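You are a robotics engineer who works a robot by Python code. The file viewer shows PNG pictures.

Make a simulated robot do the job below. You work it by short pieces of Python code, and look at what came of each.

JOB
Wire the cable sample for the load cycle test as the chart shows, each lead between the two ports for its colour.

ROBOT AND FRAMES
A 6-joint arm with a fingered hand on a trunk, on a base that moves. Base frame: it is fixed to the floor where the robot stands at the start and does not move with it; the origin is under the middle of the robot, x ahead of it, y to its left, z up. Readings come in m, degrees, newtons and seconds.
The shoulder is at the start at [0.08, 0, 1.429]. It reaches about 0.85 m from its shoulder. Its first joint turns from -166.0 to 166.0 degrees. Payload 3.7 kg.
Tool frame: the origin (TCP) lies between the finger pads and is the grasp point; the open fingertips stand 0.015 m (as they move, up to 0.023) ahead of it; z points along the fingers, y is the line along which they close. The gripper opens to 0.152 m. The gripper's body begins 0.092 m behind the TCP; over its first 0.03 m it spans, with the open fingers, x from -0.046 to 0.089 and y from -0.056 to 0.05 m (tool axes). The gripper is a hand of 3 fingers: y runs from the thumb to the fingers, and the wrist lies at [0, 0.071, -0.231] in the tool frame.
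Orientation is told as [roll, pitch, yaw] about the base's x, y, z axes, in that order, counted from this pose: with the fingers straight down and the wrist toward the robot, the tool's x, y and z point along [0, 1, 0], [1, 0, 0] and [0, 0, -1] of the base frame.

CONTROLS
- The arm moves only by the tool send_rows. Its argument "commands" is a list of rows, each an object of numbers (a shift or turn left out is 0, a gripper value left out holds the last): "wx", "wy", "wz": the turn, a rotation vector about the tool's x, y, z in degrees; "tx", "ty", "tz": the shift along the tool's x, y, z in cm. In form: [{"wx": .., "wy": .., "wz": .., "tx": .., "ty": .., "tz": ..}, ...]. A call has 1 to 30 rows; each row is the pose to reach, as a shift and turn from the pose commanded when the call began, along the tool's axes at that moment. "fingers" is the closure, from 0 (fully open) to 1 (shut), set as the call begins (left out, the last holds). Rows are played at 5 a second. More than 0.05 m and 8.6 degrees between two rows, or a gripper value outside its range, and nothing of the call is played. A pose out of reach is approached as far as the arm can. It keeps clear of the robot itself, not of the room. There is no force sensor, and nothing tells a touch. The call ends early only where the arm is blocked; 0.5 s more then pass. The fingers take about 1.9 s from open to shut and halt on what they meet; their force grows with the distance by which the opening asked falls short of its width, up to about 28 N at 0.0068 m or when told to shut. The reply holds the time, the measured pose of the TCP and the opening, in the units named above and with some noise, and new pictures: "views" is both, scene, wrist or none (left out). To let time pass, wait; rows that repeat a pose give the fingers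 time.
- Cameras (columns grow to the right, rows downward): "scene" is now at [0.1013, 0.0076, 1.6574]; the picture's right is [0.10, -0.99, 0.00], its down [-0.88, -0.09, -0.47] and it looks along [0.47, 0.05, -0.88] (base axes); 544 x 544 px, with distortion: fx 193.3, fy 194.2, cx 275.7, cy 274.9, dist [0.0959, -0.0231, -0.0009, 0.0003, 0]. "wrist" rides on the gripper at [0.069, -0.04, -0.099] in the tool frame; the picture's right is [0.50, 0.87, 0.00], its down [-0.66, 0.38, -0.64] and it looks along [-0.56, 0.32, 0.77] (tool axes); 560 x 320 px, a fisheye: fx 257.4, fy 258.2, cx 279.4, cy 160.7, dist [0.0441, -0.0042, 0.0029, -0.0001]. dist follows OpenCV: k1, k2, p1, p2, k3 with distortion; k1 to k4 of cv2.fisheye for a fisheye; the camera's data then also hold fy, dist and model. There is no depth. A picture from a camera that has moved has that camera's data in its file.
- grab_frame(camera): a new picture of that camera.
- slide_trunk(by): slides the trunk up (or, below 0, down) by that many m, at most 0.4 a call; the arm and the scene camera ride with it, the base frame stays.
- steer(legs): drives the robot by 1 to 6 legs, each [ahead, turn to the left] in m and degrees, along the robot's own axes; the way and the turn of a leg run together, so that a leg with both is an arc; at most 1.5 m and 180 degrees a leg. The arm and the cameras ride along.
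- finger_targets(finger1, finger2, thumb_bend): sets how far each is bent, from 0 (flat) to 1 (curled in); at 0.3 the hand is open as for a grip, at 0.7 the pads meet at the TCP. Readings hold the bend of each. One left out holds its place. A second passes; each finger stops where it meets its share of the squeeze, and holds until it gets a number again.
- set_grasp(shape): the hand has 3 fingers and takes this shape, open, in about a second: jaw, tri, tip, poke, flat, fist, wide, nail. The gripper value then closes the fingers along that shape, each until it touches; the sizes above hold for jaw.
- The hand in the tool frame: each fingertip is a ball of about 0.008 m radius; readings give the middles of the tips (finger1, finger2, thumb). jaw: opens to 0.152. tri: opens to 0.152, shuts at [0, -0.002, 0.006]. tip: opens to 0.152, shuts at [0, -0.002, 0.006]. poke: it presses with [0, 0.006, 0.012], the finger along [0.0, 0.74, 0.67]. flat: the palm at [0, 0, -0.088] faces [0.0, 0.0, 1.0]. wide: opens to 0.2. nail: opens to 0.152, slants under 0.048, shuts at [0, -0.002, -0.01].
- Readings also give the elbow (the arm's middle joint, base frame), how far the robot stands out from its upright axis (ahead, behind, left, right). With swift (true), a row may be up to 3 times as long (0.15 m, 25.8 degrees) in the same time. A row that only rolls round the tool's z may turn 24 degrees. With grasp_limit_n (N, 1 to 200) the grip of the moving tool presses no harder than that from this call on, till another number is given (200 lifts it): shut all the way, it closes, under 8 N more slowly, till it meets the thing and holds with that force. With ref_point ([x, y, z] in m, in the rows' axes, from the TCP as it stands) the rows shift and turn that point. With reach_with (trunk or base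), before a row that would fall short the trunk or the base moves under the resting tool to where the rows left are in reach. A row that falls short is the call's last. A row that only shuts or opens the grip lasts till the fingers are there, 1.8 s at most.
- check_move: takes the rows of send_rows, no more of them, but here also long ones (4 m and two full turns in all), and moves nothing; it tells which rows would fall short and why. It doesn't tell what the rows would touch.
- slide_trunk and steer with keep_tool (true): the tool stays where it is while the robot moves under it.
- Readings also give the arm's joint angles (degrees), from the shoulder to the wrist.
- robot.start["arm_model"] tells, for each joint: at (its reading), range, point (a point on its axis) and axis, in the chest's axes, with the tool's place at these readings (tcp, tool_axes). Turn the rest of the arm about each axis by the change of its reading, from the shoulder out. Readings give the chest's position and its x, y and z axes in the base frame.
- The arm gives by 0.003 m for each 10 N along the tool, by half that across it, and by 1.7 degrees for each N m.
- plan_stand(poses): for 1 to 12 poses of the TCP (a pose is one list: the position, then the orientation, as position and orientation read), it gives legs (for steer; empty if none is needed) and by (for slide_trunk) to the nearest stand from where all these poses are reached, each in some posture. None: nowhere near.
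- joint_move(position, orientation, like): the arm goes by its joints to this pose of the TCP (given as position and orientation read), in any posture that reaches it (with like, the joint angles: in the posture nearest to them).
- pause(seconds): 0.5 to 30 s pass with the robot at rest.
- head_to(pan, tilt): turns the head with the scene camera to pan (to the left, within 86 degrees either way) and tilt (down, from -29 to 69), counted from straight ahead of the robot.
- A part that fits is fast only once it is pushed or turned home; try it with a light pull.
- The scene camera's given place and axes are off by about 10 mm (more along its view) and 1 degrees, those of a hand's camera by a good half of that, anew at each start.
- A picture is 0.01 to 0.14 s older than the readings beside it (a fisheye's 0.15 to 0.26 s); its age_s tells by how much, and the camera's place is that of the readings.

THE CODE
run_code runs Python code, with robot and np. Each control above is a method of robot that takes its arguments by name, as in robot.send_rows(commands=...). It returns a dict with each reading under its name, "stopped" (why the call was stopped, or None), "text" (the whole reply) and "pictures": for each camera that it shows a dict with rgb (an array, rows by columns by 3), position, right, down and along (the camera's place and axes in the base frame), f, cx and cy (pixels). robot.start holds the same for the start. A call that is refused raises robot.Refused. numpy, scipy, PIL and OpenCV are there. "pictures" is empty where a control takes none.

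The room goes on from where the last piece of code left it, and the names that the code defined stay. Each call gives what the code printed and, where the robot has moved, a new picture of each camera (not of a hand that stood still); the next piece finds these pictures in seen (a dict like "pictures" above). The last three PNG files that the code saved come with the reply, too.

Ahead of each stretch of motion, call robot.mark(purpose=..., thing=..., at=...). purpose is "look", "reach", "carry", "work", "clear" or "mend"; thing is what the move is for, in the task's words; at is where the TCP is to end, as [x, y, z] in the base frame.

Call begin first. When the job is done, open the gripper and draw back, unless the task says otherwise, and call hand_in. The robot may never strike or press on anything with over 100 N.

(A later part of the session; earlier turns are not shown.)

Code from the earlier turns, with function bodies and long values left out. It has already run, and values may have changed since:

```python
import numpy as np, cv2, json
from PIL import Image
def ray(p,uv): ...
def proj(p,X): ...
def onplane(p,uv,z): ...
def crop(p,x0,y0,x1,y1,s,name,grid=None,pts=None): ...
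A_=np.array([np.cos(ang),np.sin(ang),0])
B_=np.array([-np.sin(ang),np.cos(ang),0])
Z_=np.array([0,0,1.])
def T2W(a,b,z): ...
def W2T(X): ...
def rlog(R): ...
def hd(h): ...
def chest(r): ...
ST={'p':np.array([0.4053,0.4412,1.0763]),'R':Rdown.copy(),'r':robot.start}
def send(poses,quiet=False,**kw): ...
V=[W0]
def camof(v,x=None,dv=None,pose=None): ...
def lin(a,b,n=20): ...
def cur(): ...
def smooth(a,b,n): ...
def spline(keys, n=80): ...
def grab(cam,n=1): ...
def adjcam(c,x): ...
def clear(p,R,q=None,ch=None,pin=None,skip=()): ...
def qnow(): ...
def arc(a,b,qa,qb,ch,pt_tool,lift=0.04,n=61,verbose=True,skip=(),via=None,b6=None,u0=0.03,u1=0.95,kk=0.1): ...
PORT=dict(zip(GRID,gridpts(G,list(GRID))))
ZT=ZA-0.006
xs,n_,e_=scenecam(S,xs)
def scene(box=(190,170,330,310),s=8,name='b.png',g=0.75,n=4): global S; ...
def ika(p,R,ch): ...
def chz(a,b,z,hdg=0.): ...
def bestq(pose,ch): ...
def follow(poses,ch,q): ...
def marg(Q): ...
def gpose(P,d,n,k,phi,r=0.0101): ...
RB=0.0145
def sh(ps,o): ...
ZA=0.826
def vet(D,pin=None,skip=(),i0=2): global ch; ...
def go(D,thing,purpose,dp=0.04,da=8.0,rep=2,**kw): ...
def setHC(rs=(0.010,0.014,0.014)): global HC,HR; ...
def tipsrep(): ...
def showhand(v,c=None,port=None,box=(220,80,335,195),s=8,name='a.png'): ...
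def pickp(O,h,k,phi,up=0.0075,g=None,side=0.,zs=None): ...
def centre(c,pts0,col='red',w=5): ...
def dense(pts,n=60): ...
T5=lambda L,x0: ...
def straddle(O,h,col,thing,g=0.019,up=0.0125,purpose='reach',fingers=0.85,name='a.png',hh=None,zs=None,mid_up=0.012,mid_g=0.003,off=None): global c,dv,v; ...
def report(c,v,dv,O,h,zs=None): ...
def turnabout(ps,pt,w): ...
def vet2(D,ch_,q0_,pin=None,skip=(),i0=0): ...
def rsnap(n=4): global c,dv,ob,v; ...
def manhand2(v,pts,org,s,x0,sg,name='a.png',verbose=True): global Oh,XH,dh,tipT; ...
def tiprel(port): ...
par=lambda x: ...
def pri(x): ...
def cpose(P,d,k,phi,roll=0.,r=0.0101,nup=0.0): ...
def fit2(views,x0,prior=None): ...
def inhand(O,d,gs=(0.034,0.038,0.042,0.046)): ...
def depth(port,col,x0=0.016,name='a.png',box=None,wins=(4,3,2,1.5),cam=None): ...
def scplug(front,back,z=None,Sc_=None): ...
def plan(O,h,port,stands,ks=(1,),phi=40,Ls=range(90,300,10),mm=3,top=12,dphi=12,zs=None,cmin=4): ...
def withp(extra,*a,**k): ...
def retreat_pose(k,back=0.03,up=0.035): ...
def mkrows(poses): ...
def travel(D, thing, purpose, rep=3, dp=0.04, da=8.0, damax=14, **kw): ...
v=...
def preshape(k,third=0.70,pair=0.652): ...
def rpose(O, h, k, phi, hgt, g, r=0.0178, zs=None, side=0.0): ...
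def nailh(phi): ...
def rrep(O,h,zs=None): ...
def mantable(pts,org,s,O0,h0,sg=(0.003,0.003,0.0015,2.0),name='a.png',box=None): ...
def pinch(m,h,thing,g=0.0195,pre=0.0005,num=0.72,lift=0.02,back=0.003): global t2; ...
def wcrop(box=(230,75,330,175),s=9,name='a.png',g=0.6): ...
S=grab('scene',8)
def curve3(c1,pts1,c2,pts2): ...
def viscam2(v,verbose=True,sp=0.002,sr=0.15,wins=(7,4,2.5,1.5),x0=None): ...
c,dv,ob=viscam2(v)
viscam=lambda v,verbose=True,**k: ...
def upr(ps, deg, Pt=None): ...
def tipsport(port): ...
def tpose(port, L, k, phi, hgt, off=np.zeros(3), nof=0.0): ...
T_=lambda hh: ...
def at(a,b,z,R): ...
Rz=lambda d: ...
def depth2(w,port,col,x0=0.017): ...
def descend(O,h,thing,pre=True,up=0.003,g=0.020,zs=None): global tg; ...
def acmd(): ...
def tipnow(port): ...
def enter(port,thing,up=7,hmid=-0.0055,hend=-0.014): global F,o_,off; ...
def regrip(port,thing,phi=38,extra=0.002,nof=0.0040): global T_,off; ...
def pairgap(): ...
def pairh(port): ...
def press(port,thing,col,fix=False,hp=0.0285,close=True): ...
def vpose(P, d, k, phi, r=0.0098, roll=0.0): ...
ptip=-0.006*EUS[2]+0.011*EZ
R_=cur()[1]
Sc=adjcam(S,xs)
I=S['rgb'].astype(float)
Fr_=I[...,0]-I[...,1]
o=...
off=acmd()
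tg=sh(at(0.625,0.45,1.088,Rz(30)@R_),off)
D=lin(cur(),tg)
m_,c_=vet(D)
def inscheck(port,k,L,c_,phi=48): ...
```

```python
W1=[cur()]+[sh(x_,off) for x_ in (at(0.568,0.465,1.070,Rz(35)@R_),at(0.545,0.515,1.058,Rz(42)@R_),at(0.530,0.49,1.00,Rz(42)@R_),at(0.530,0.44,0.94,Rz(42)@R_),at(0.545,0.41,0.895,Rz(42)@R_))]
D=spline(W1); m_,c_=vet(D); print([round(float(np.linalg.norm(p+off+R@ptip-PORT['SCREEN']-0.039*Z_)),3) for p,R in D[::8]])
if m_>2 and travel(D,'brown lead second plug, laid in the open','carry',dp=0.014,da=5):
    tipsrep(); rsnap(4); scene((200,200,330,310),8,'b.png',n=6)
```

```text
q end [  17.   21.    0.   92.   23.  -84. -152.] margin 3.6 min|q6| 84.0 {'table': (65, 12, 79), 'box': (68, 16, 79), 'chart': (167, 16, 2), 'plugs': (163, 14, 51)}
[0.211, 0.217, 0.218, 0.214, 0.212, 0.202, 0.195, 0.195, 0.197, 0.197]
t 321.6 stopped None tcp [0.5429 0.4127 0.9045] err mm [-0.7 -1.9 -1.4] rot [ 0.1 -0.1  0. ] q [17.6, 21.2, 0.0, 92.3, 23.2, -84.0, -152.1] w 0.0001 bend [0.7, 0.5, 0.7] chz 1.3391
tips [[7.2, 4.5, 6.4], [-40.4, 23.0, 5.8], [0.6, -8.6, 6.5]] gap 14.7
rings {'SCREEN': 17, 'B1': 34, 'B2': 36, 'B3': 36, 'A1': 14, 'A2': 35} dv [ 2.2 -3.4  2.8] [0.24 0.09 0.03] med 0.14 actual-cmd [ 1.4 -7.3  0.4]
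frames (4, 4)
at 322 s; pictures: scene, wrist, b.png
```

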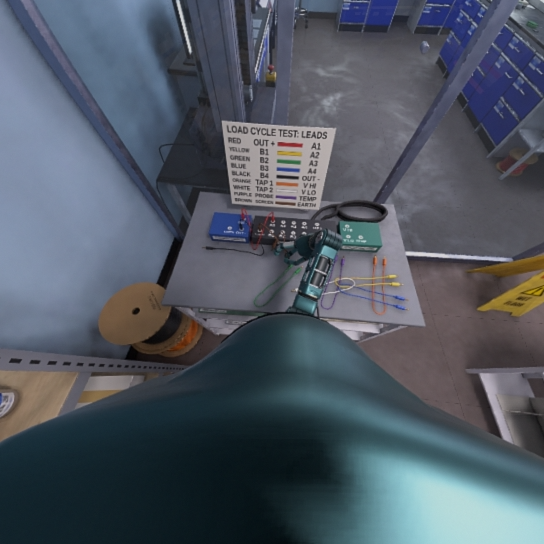

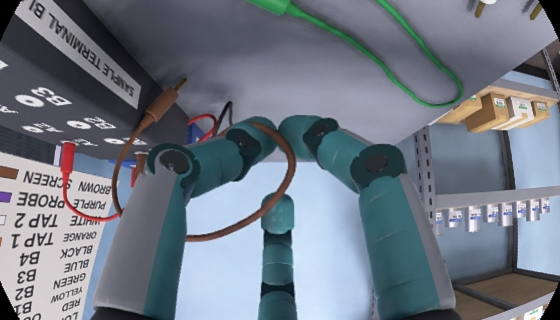

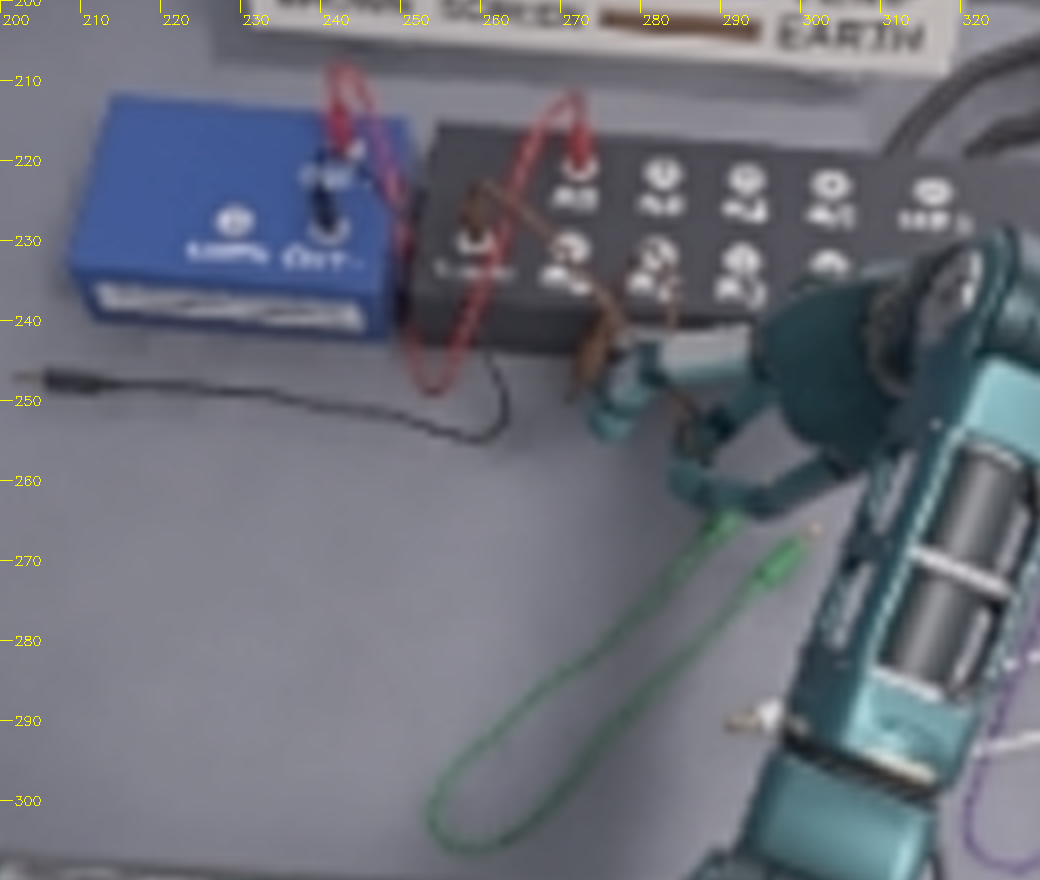

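```python
rsnap(8); wcrop((95,60,315,260),5,'a.png',0.6); scene((252,215,300,265),20,'b.png',n=12,g=0.6); Sc=adjcam(S,xs)
print(W2T(onplane(c,np.array([[186.,79.]]),ZT+0.002)[0]),W2T(onplane(Sc,np.array([[271.3,250.]]),ZT+0.002)[0]))
```

```text
rings {'SCREEN': 17, 'B1': 34, 'B2': 36, 'B3': 36, 'A1': 14, 'A2': 35} dv [ 2.2 -3.4  2.8] [0.24 0.1  0.03] med 0.13 actual-cmd [ 1.3 -7.3  0.4]
frames (8, 8)
[0.6244 0.477  0.8218] [0.6272 0.4809 0.8218]
at 322 s; pictures: a.png, b.png
```

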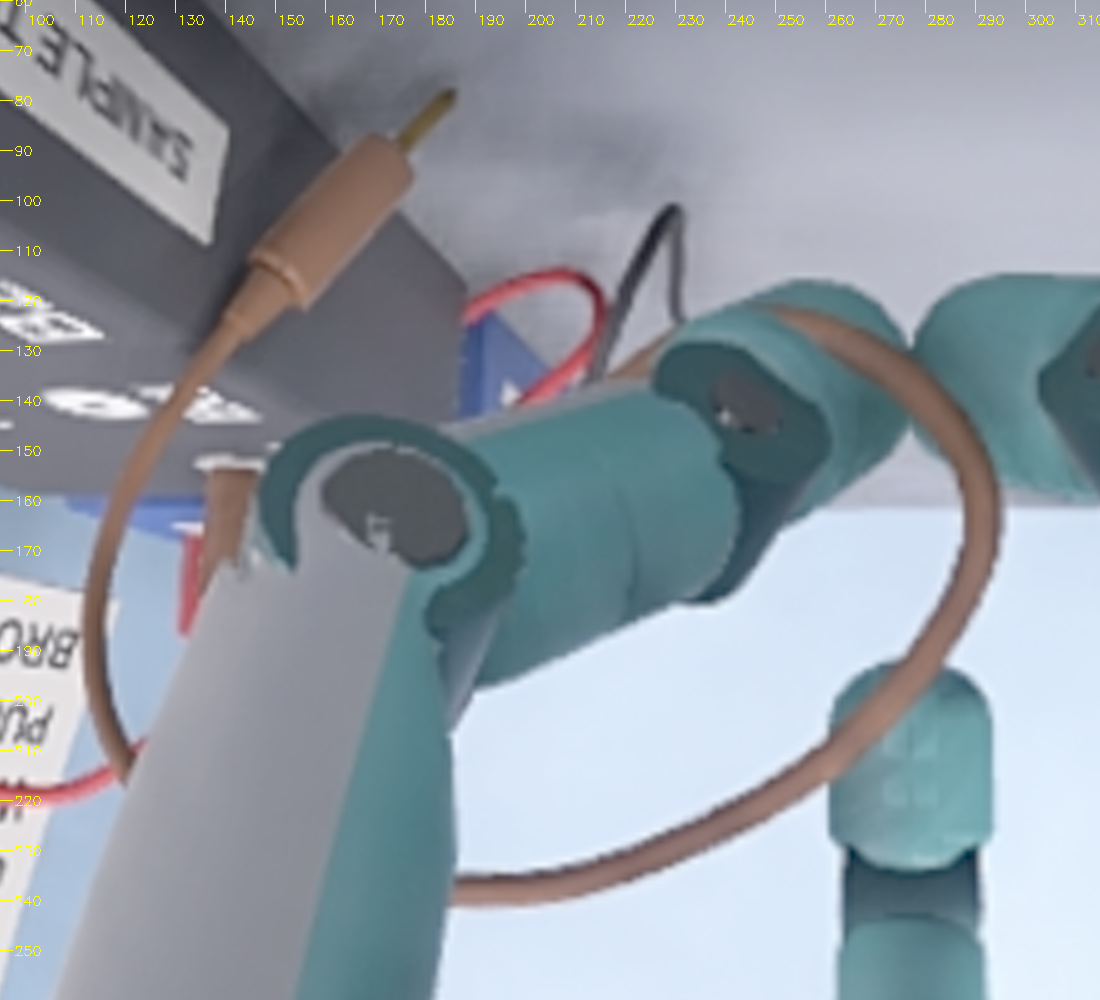

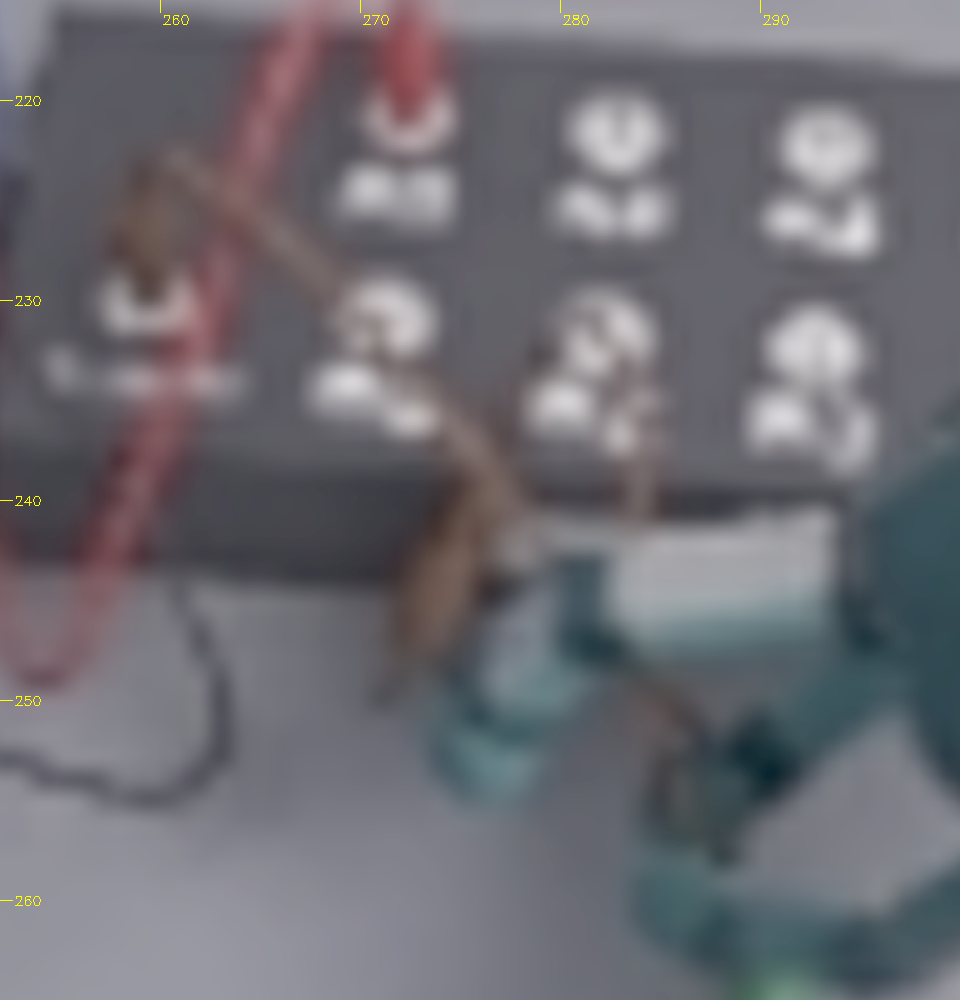

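```python
off=acmd()
W1=[cur()]+[sh(x_,off) for x_ in (at(0.50,0.405,0.882,Rz(28)@R_),at(0.455,0.41,0.872,Rz(18)@R_))]
D=spline(W1); m_,c_=vet(D); print([round(float(np.linalg.norm(p+off+R@ptip-PORT['SCREEN']-0.039*Z_)),3) for p,R in D[::8]])
if m_>2 and travel(D,'brown lead second plug, drawn into the open','work',dp=0.008,da=5):
    tipsrep(); rsnap(4); scene((200,200,330,310),8,'b.png',n=6)
```

```text
q end [  18.   -2.    0.  119.   10.  -81. -131.] margin 20.4 min|q6| 81.0 {'table': (43, 12, 77), 'box': (70, 16, 2), 'chart': (231, 16, 2), 'plugs': (174, 8, 2)}
[0.202, 0.21, 0.217, 0.225, 0.233, 0.241, 0.248, 0.256, 0.263, 0.271]
t 324.9 stopped None tcp [0.453  0.4148 0.8824] err mm [ 0.2 -0.4 -1.6] rot [-0.1 -0.3  0.2] q [18.8, -1.9, 0.0, 119.2, 10.7, -81.4, -131.3] w 0.0006 bend [0.7, 0.5, 0.7] chz 1.3391
tips [[7.2, 4.5, 6.4], [-40.4, 23.0, 5.8], [0.6, -8.6, 6.5]] gap 14.7
no ports
frames (9, 2)
at 325 s; pictures: scene, wrist, b.png
```

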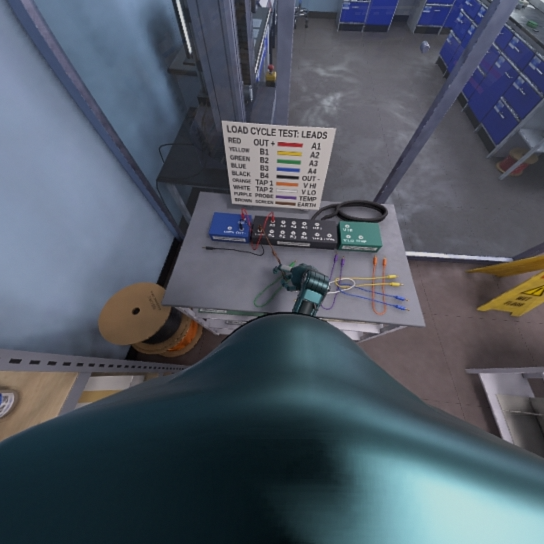

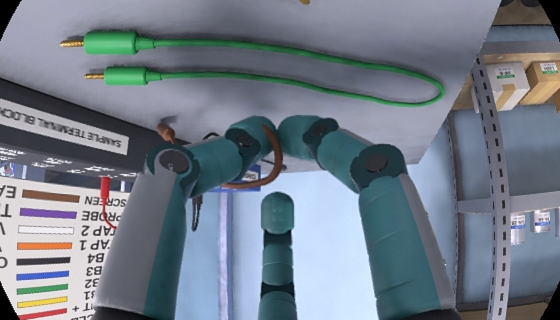

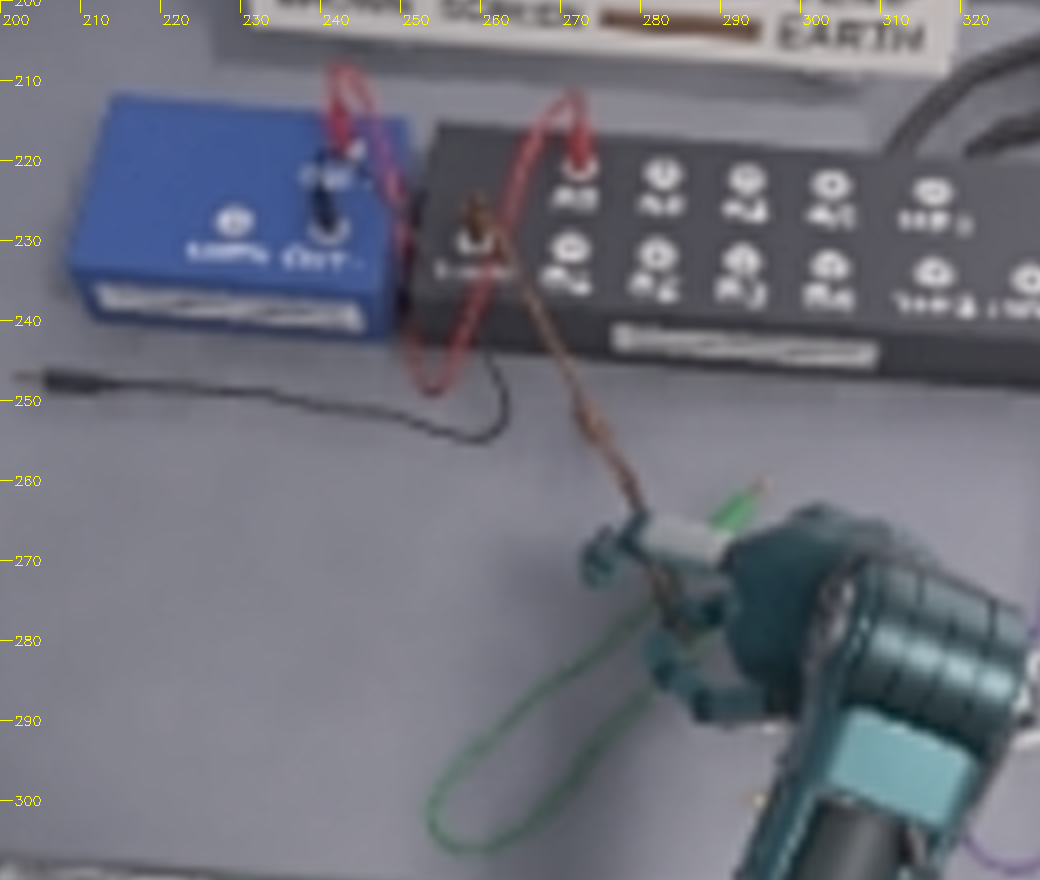

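```python
off=0.001*A_-0.004*B_
k1=sh(at(0.440,0.495,0.850,Rz(18)@R_),off); D=spline([cur(),sh(at(0.442,0.46,0.865,Rz(18)@R_),off),k1]); m_,c_=vet(D)
k2=sh(at(0.452,0.462,0.865,Rz(18)@R_),off); k3=sh(at(0.46,0.44,0.93,Rz(10)@R_),off); D2=spline([k1,k2,k3])
if m_>2 and travel(D,'brown lead loop, laid down','carry',dp=0.016,da=5,rep=1):
    setHC((0.035,0.035,0.035)); vet(D2)
    travel(D2,'brown lead loop','clear',dp=0.02,da=5,fingers=0.75); rsnap(4); scene((200,200,330,310),8,'b.png',n=6)
```

```text
q end [   1.   -8.    0.  120.   -0.  -75. -115.] margin 24.8 min|q6| 75.0 {'table': (21, 12, 79), 'box': (167, 16, 2), 'chart': (340, 16, 2), 'plugs': (233, 14, 79)}
t 326.9 stopped None tcp [0.4379 0.4948 0.8597] err mm [-0.2 -2.2 -2.6] rot [-0.1 -0.1  0.3] q [1.6, -8.0, 0.0, 120.1, 0.2, -74.9, -115.9] w 0.0002 bend [0.7, 0.5, 0.7] chz 1.3391
q end [  10.    0.    0.  131.    0.  -94. -116.] margin 16.1 min|q6| 75.0 {'table': (15, 12, 2), 'box': (154, 14, 46), 'chart': (329, 14, 53), 'plugs': (217, 8, 36)}
t 329.0 stopped None tcp [0.4593 0.4417 0.9415] err mm [ 1.5 -0.4 -0.8] rot [-0.1 -0.3  0.2] q [10.1, 0.1, 0.0, 130.8, 0.6, -93.6, -116.1] w 0.0376 bend [0.6, 0.6, 0.6] chz 1.3391
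rings {'B1': 28, 'B2': 35, 'B3': 35, 'B4': 35, 'A2': 31, 'A3': 31, 'A4': 32} dv [ 2.3 -3.4 -0.3] [ 0.16  0.05 -0.02] med 0.13 actual-cmd [ 0.8 -4.   0.5]
frames (8, 4)
at 329 s; pictures: scene, wrist, b.png
```

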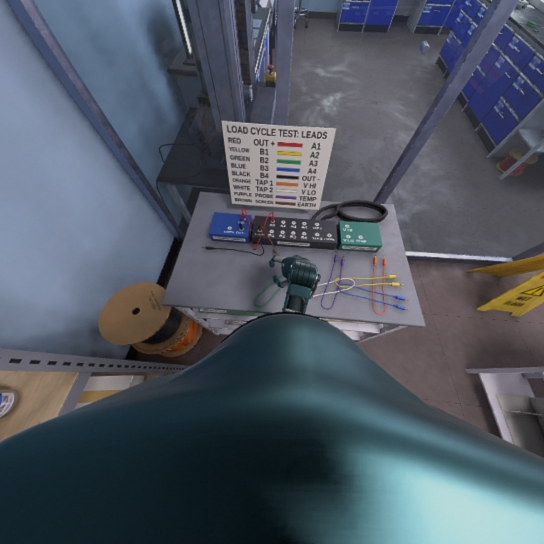

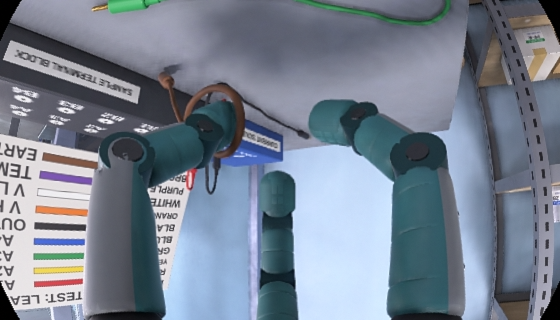

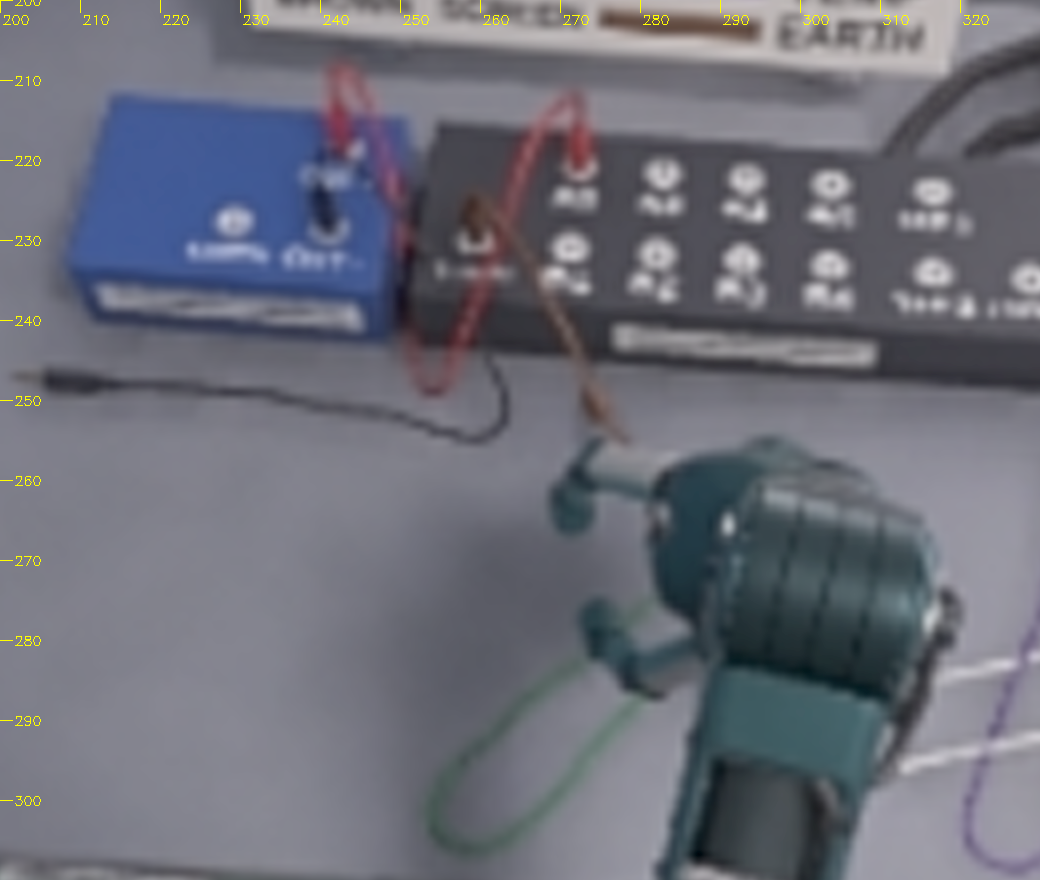

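```python
Rv=vpose(np.zeros(3),hd(60),2,82)[1]; tt=np.array([0,-0.062,0.008]); th_=lambda a,b,z,R:(T2W(a,b,z)-R@tt,R)
k1=th_(0.47,0.50,0.862,Rv); k2=th_(0.475,0.49,0.96,Rv); setHC((0.06,0.06,0.06)); D=lin(cur(),k1); D2=lin(k1,k2); m_,c_=vet(D+D2)
if m_>2 and c_>8:
    travel(D,'brown lead loop, shed from the thumb','mend',dp=0.02,da=7,rep=2,fingers=0.35); travel(D2,'brown lead loop','clear',dp=0.025,rep=3); rsnap(4); scene((200,200,330,310),8,'b.png',n=6)
```

```text
q end [ -28.   19.    0.  121.  -44. -122. -120.] margin -7.5 min|q6| 94.0 {'table': (32, 0, 19), 'box': (151, 14, 2), 'chart': (319, 14, 2), 'plugs': (198, 9, 17)}
at 329 s; pictures: none, as the robot has not moved
```

```python
ch=chest(ST['r']); best=[]
for hh in (30,45,60,75,90):
  for ph in (60,70,80):
    for roll in (0,15,30):
      Rv=vpose(np.zeros(3),hd(hh),2,ph,roll=roll)[1]; k1=th_(0.47,0.50,0.862,Rv); k2=th_(0.475,0.49,0.94,Rv); D=lin(cur(),k1,6)+[k2]; Q=follow(D,ch,qnow())
      if Q is None or marg(Q)<4: continue
      tdir=Rv@np.array([0,0.25,0.97]); best.append((round(float(np.degrees(np.arcsin(-tdir[2])))),hh,ph,roll,round(marg(Q)),round(float(np.degrees(np.linalg.norm(rlog(Rv@cur()[1].T))))),clear(*k1)['table'][0]))
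print(sorted(best,reverse=True)[:12])
```

```text
[(69, 90, 80, 0, 6, 43, 32), (60, 90, 70, 0, 7, 37, 32), (60, 75, 70, 0, 4, 25, 32), (51, 90, 60, 0, 10, 33, 32), (51, 75, 60, 0, 9, 19, 32), (51, 60, 60, 0, 6, 9, 32)]
at 329 s; pictures: none, as the robot has not moved
```

```python
Rv=vpose(np.zeros(3),hd(90),2,80)[1]; k1=th_(0.475,0.50,0.858,Rv); k2=th_(0.485,0.49,0.93,Rv); D=lin(cur(),k1); D2=lin(k1,k2); m_,c_=vet(D+D2)
if m_>2 and c_>8:
    travel(D,'brown lead loop, shed from the thumb','mend',dp=0.02,da=7,rep=2,fingers=0.3); travel(D2,'brown lead loop','clear',dp=0.025,rep=3); rsnap(4); scene((200,200,330,310),8,'b.png',n=6)
```

```text
q end [ -19.   10.    0.  128.  -22. -106. -140.] margin 9.0 min|q6| 92.0 {'table': (28, 0, 19), 'box': (144, 15, 14), 'chart': (309, 15, 38), 'plugs': (189, 15, 28)}
t 331.2 stopped None tcp [0.4209 0.5277 0.8709] err mm [-0.4 -1.5 -0.4] rot [-0.2 -0.1 -0.1] q [-21.3, 1.7, 0.0, 119.5, -22.1, -91.8, -132.1] w 0.1039 bend [0.42, 0.42, 0.43] chz 1.3391
t 332.7 stopped None tcp [0.4295 0.5174 0.9433] err mm [-1.8 -1.8  0. ] rot [-0.2 -0.1 -0.1] q [-18.8, 9.2, 0.0, 128.1, -21.7, -105.9, -139.9] w 0.1039 bend [0.42, 0.42, 0.43] chz 1.3391
rings {'SCREEN': 16, 'B1': 12, 'OUT+': 8} dv [ 1.9 -3.1  0.4] [-0.04  0.01 -0.02] med 0.09 actual-cmd [ 0.6 -3.5  1.5]
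frames (4, 4)
at 333 s; pictures: scene, wrist, b.png
```

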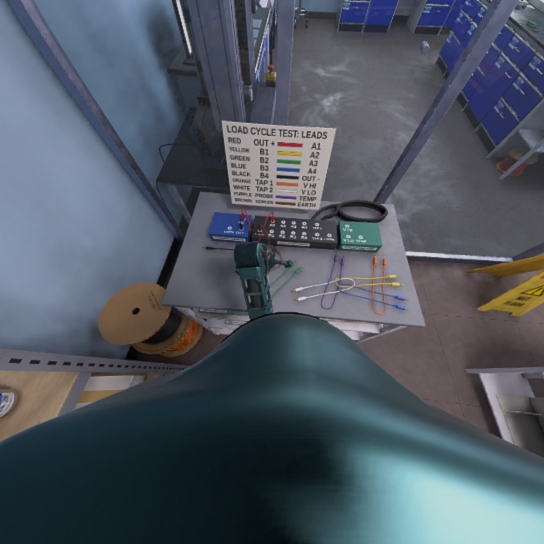

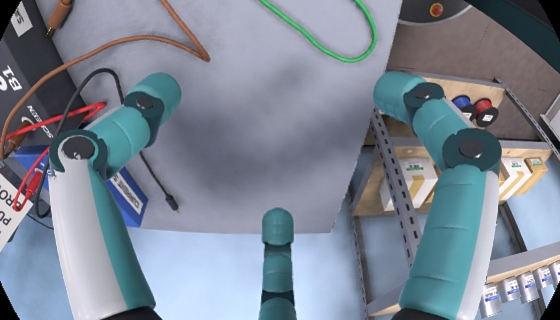

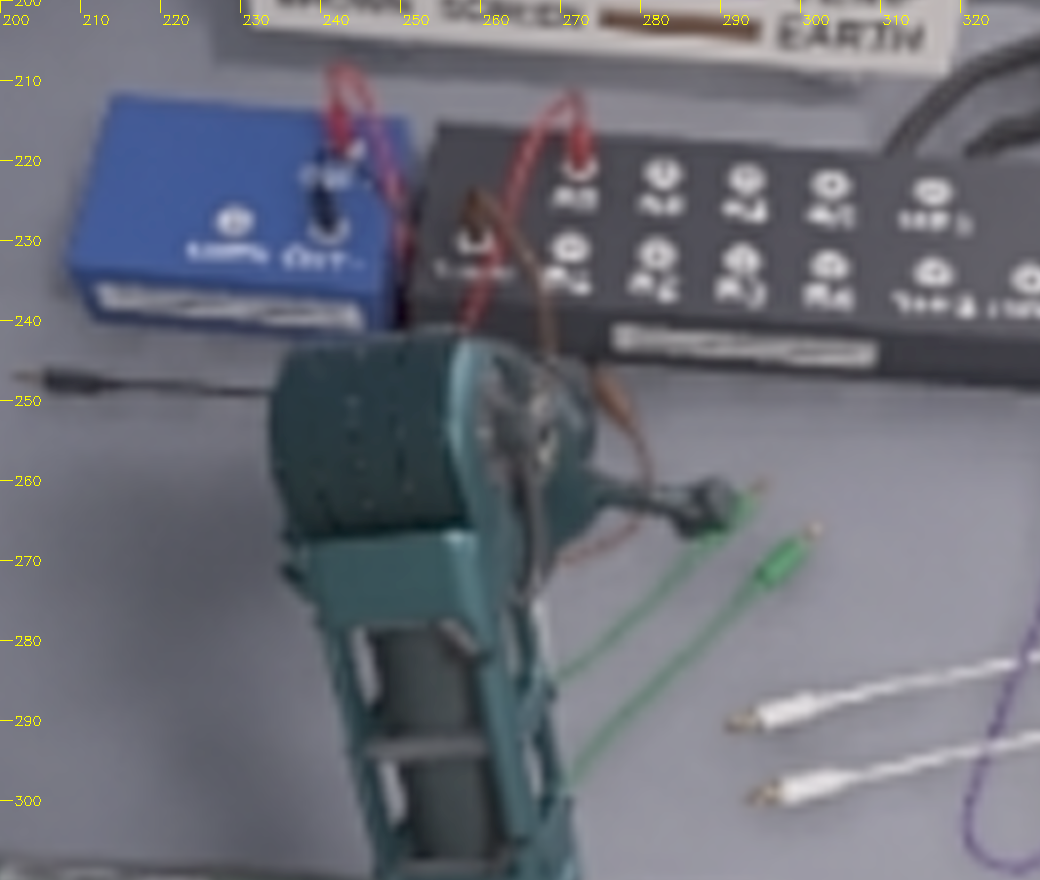

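```python
Sc=adjcam(S,xs); O,h=scplug((274.6,246.6),(278.6,253.5)); print(W2T(onplane(c,np.array([[53.,24.],[66,0]]),ZA)))
K_=2; PHI=48; setHC((0.018,0.0085,0.018)); ch=chest(ST['r']); print(clear(*rpose(O,h,2,PHI,0.012,0.020)))
plan(O,h,'EARTH',[(0.011,0.419,1.339)],ks=(2,),phi=48,dphi=0,Ls=(143,146,150))
def hover(O,h,thing,lift=0.03,b6=0,via=None,fingers=0.865,start=None,run=True,side=0.,hgt=0.036,g=0.030,zs=None,qsel=None):
    global tg,D,ch
    ch=chest(ST['r']); tg=rpose(O,h,K_,PHI,hgt,g,side=side,zs=zs); a=cur() if start is None else start; qa=follow([a],ch,qnow())[0]; qb=bestq(tg,ch)[0] if qsel is None else qsel
    if qb is None: print('no reach'); return False
    D=arc(a,tg,qa,qb,ch,np.array([0,0,0.01]),lift=lift,b6=b6,via=via,u0=0.05,u1=0.92); m_,c_=vet(D) if start is None else (marg(follow(D,ch,qa)),99)
    if not run or m_<2 or c_<6: return False
    if start is not None:
        robot.mark(purpose='clear',thing='seated plug',at=start[0].tolist()); send(smooth(cur(),start,3),fingers=fingers,quiet=True)
    if not travel(D,thing,'reach',fingers=fingers): return False
    rsnap(6); u=proj(c,O-0.014*hd(h))[0].round().astype(int); global BX; BX=(u[0]-40,max(0,u[1]-40),u[0]+40,max(0,u[1]-40)+80); wcrop(BX,11,'a.png',0.55); print(BX); return True
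hover(O,h,'brown lead second plug',lift=0.0)
```

```text
[0.6451 0.467  0.826 ] 31.2 len 43
[[0.6395 0.4645 0.826 ]
 [0.613  0.4471 0.826 ]]
{'table': (0, 0), 'box': (-5, 8), 'chart': (170, 8), 'plugs': (76, 8)}
(138, (0.011, 0.419, 1.339), 2, 150, 'm', 21, 'box', -4, 'chart', 109, 'plugs', 21, [-4, 17, 0, 83, -23, -70, -73], [-39, 39, 0, 49, -65, -36, -151])
q end [ -3.  16.   0.  90. -22. -75. -76.] margin 9 min|q6| 75.0 max dq 1.5 {'table': (24, 0, 60), 'box': (7, 7, 60), 'chart': (179, 8, 60), 'plugs': (85, 8, 59)}
q end [ -3.  16.   0.  90. -22. -75. -76.] margin 9.0 min|q6| 75.0 {'table': (24, 0, 60), 'box': (7, 7, 60), 'chart': (179, 8, 60), 'plugs': (85, 8, 59)}
t 335.4 stopped None tcp [0.6202 0.4505 0.8656] err mm [-1.5 -2.3 -0.6] rot [-0.2  0.1  0.1] q [-2.7, 16.1, 0.0, 90.2, -21.9, -74.7, -75.9] w 0.0196 bend [0.65, 0.65, 0.65] chz 1.3391
no ports
frames (6, 6)
(np.int64(240), np.int64(54), np.int64(320), np.int64(134))
at 335 s; pictures: scene, wrist, a.png
```

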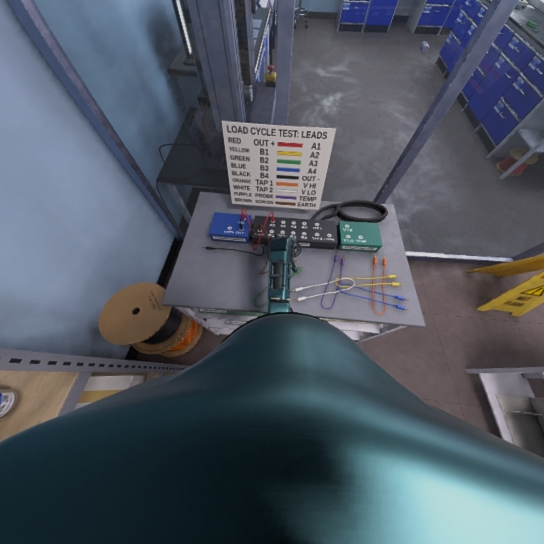

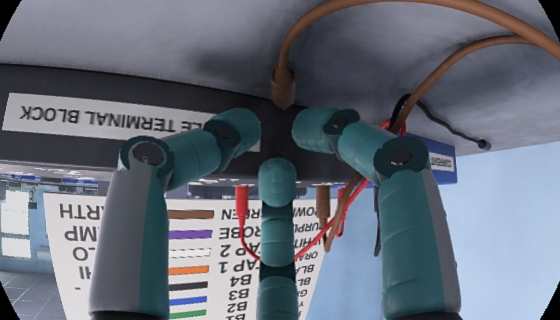

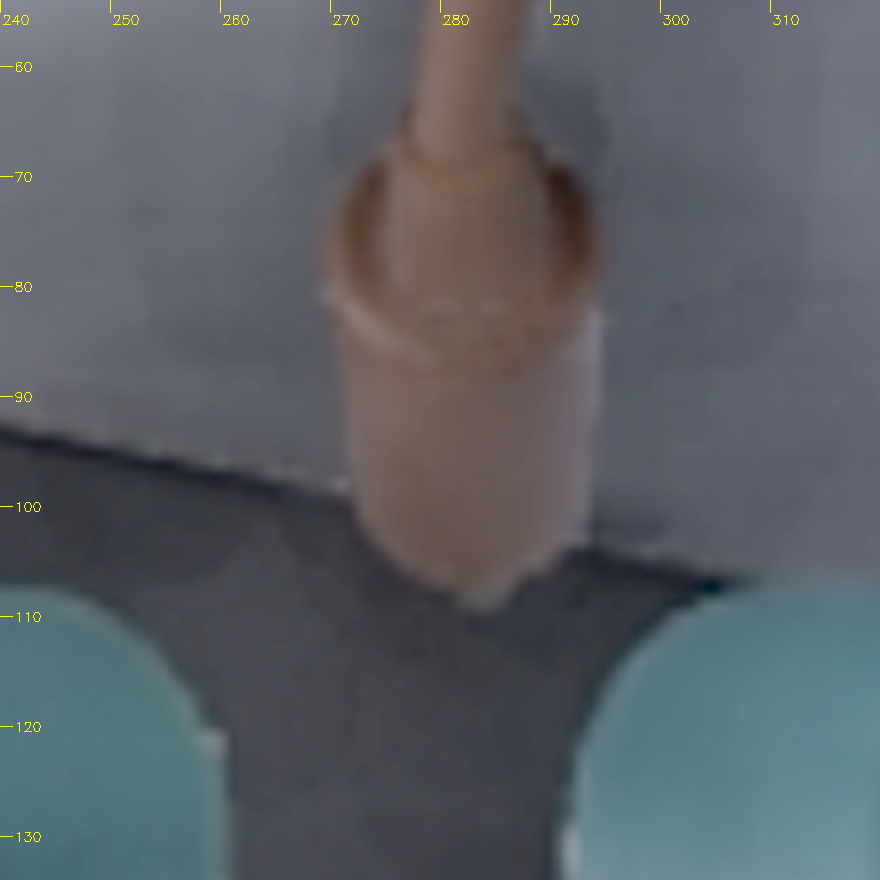

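```python
dv=np.r_[-0.001*A_-0.002*B_,0,0,0]; c=camof(v,dv=dv)
O,h=mantable({'back':[(325,250),(603,245),(465,378),(365,340),(565,335),(370,160),(555,160)],'front':[(365,530),(420,578),(540,572),(580,540)],'side':[(340,400),(598,400)],'apex':[(482,607)]},(240,54),11,T2W(0.6395,0.4645,ZA),33,sg=(0.002,0.002,0.0015,3),name=None); rrep(O,h)
DV0=dv.copy()
def rsnap(n=4):
    global v,c,dv,ob
    v=grab('wrist',n); v['r']={k:x for k,x in ST['r'].items() if k not in('pictures','text')}; v['cmd']=cur(); V.append(v); c,dv,ob=viscam(v)
    if sum(ob.values())<15: dv=DV0.copy(); c=camof(v,dv=dv)
PHI=46; descend(O,h,'brown lead second plug',g=0.0215)
```

```text
manfit [636.5 462.7 825.9  33.3] sd [0.7 0.5 0.4 0.4] rms 0.33
reading centres (g,side,height over plug base) [[23.3, 13.4, 35.5], [3.3, -3.0, 53.9], [25.3, -18.1, 35.7]] pair mid [24.3 -2.3 35.6]
q end [ -2.  15.   0.  86. -20. -68. -76.] margin 40.4 min|q6| 68.0 {'table': (3, 0, 77), 'box': (5, 8, 66), 'chart': (179, 8, 2), 'plugs': (83, 8, 67)}
t 336.3 stopped None tcp [0.6204 0.4506 0.8653] err mm [-1.3 -2.2 -0.9] rot [-0.2  0.1  0.1] q [-2.8, 16.1, 0.0, 90.2, -21.9, -74.7, -76.0] w 0.0164 bend [0.65, 0.7, 0.65] chz 1.3391
tips r,z [(0.0182, 0.0063), (0.0095, 0.0063), (0.0181, 0.0062)]
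t 337.6 stopped None tcp [0.6201 0.455  0.8442] err mm [-2.  -0.9 -1.4] rot [ 0.1 -0.1 -0. ] q [-1.8, 14.6, 0.0, 86.8, -20.0, -67.4, -75.9] w 0.0164 bend [0.65, 0.7, 0.65] chz 1.3391
tips [[15.8, 9.1, 6.3], [-8.3, 4.7, 6.3], [-0.5, -18.1, 6.2]] gap 31.7
no ports
reading centres (g,side,height over plug base) [[22.8, 16.5, 14.4], [9.4, 0.6, 27.4], [22.5, -15.2, 14.8]] pair mid [22.6  0.6 14.6]
at 338 s; pictures: scene, wrist, a.png
```

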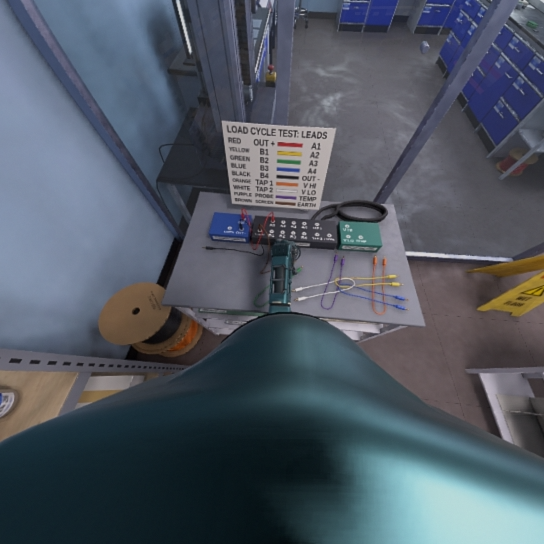

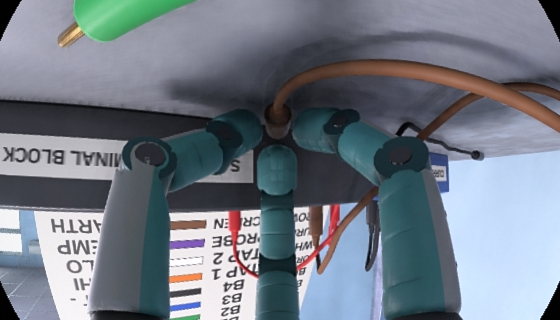

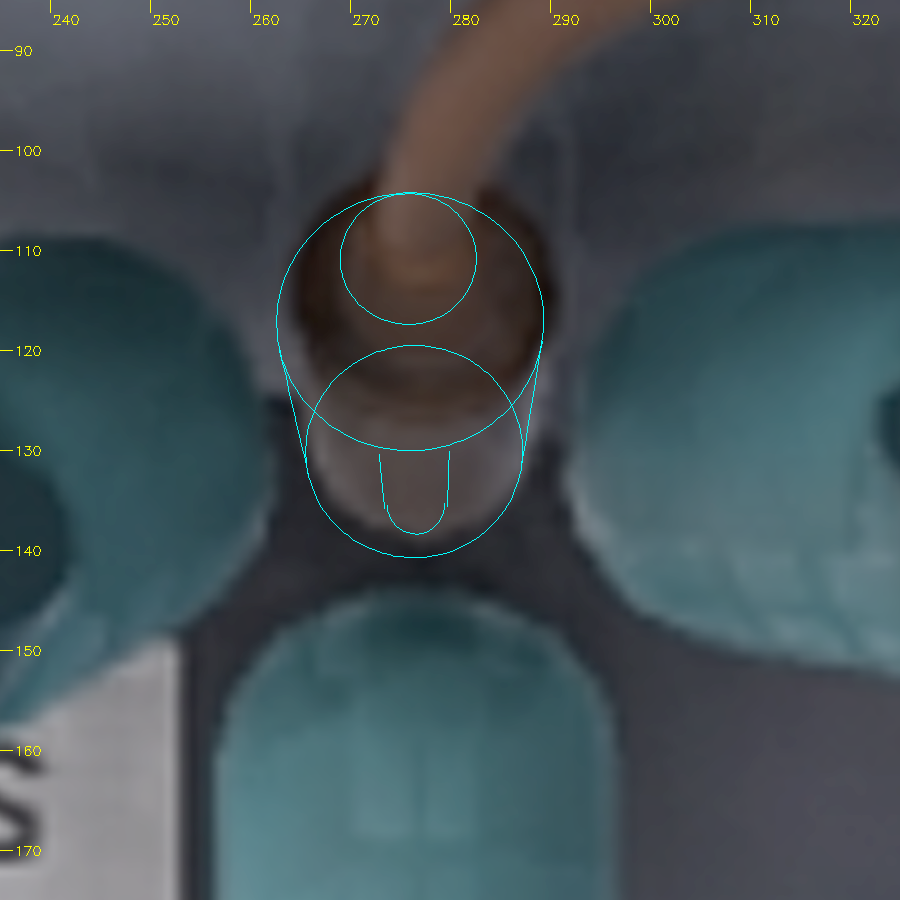

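```python
pts=dict(back=[(293,290),(558,290),(425,423),(335,390),(520,388),(335,200),(520,198)],front=[(345,502),(420,532),(500,500)])
O0,h0=O.copy(),h
O,h=mantable(pts,(235,85),10,O,h); print(O0,h0,O,h)
m=rrep(O,h); print(m)
import inspect
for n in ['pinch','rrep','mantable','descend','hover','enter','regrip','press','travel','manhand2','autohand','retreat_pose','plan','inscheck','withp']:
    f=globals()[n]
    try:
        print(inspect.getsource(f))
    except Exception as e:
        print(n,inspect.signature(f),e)
```

```text
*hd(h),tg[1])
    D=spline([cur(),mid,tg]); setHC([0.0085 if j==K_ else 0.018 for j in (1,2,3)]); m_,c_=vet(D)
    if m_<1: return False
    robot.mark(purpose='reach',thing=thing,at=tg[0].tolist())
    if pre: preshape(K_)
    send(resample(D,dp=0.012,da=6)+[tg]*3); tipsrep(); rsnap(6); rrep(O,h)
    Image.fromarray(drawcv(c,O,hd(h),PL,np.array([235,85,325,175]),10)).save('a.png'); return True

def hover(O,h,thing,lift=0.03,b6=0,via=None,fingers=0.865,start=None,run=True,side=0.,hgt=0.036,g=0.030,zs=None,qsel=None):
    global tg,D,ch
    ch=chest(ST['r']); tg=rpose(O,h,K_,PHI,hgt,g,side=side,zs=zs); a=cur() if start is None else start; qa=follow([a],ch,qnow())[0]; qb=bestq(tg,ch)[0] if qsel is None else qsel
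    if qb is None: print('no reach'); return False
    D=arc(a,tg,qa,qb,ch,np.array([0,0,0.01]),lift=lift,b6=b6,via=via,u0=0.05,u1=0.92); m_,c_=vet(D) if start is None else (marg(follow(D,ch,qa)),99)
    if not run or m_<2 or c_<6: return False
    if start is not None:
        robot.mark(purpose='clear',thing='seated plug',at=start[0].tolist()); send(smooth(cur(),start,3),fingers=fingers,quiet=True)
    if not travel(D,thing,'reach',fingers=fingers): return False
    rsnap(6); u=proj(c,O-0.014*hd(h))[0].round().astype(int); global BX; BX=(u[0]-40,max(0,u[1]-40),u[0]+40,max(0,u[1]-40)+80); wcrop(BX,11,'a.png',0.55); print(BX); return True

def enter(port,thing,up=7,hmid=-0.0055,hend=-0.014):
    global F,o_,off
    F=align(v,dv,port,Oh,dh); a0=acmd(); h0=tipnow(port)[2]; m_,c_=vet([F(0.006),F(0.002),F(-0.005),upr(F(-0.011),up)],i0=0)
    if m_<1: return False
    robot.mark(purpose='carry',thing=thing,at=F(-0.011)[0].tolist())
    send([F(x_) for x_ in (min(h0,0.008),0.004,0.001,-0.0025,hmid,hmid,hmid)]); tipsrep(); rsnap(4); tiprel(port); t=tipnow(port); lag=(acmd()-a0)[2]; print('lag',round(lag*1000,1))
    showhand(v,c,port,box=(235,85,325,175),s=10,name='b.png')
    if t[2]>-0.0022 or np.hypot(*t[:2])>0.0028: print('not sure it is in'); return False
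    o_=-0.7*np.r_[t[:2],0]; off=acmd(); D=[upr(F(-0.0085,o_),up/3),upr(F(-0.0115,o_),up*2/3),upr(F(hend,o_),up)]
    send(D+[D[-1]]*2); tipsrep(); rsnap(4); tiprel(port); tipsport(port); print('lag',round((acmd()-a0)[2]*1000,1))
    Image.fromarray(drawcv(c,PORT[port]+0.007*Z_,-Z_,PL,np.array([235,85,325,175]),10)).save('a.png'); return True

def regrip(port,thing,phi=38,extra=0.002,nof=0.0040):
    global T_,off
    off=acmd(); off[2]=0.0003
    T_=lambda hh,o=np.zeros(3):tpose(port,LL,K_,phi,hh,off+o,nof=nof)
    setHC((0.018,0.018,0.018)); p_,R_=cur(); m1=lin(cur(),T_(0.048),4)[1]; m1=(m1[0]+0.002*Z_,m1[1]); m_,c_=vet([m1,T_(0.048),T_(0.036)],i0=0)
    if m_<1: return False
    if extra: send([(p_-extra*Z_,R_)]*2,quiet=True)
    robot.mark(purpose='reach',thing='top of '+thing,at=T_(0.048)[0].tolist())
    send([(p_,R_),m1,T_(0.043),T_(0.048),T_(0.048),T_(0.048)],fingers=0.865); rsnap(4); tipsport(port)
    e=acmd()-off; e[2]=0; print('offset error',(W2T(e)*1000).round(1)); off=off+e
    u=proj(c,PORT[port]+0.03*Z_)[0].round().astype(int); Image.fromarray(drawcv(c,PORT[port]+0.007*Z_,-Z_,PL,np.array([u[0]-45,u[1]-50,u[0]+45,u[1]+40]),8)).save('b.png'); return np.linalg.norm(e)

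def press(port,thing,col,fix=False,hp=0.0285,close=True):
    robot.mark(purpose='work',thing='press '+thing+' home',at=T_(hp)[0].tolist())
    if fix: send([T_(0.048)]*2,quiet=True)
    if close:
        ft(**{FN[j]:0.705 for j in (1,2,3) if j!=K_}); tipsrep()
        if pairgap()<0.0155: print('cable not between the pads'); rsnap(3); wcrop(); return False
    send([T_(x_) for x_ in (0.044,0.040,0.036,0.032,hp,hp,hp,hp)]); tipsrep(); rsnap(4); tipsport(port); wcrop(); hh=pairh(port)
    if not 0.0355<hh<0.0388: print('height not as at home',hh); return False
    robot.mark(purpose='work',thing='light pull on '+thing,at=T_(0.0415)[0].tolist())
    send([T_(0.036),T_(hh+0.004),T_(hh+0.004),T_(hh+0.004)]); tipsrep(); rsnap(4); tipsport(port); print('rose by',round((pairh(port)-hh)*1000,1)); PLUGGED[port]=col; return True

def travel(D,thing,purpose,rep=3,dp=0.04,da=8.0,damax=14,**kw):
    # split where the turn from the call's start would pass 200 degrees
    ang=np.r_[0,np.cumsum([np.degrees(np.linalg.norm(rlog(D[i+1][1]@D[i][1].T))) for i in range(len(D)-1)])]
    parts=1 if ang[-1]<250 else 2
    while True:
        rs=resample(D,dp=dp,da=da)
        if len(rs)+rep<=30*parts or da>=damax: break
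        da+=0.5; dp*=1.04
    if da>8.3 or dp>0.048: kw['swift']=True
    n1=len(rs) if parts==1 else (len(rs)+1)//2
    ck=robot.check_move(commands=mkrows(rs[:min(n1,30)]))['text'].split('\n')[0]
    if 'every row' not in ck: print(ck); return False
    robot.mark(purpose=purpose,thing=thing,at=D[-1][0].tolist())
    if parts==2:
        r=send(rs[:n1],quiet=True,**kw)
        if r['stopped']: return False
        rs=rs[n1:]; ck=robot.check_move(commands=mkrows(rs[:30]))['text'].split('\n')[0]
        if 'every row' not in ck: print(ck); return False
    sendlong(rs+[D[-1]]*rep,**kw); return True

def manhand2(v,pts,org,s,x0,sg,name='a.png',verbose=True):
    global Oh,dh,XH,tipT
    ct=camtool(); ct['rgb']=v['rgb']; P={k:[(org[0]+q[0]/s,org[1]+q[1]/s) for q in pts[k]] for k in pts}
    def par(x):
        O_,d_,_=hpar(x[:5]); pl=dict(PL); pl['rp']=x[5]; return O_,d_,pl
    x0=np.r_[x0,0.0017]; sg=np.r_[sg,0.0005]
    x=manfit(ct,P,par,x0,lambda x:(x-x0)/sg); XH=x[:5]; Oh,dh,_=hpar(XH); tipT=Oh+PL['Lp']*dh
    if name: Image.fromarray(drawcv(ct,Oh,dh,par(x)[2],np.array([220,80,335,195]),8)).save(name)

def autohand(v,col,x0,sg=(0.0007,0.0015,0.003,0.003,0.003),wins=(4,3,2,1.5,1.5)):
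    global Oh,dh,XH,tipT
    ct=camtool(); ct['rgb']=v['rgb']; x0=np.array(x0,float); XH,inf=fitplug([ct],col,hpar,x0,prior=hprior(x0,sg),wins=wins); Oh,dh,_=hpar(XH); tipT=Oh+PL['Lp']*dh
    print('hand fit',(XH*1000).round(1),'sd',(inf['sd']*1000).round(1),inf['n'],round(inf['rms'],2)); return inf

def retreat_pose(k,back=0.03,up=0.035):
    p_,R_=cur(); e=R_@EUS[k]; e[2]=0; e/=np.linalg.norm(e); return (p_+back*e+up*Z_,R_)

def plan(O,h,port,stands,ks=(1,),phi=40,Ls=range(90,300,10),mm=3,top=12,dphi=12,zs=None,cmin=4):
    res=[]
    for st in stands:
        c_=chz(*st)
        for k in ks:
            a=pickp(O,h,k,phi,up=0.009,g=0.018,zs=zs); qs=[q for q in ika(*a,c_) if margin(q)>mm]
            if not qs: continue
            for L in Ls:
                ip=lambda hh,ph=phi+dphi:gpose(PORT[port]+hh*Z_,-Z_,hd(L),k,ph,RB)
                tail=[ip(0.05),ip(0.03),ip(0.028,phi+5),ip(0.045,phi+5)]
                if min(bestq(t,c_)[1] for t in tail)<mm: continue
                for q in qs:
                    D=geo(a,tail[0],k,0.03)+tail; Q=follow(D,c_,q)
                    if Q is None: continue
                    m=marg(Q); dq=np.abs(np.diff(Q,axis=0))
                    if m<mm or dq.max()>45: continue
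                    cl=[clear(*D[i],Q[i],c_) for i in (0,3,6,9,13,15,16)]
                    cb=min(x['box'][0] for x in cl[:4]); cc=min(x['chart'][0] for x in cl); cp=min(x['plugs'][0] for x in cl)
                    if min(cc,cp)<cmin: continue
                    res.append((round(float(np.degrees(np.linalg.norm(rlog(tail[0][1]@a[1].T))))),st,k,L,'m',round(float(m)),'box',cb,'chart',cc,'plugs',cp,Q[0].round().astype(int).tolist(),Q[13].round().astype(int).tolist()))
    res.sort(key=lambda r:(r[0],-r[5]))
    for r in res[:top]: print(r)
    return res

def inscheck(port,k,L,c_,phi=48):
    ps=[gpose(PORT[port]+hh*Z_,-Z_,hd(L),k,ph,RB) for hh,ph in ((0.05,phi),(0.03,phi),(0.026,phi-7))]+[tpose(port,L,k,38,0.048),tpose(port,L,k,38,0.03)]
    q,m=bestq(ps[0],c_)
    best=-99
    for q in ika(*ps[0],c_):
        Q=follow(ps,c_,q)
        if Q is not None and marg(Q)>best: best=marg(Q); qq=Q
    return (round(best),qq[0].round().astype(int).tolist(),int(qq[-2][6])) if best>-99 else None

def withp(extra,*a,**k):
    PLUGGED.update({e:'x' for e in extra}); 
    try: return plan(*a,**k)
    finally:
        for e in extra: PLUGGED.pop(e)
at 338 s; pictures: a.png
```

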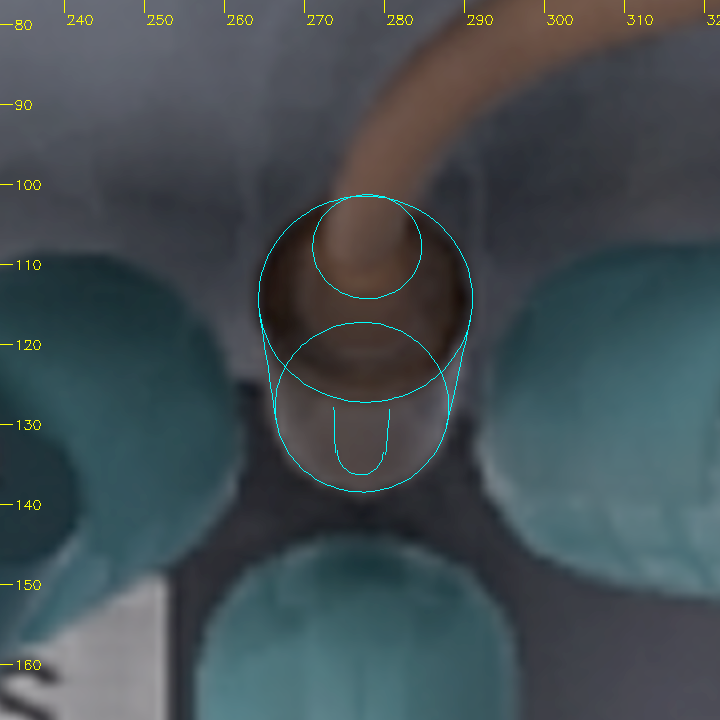

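```python
print(O0,h0,O,h,W2T(O),m)
```

```text
[0.7792 0.1098 0.8259] 33.34225453024823 [0.7787 0.1102 0.8247] 32.71381241082885 [0.6358 0.4629 0.8247] [ 0.0222 -0.0001  0.0158]
at 338 s; pictures: none, as the robot has not moved
```

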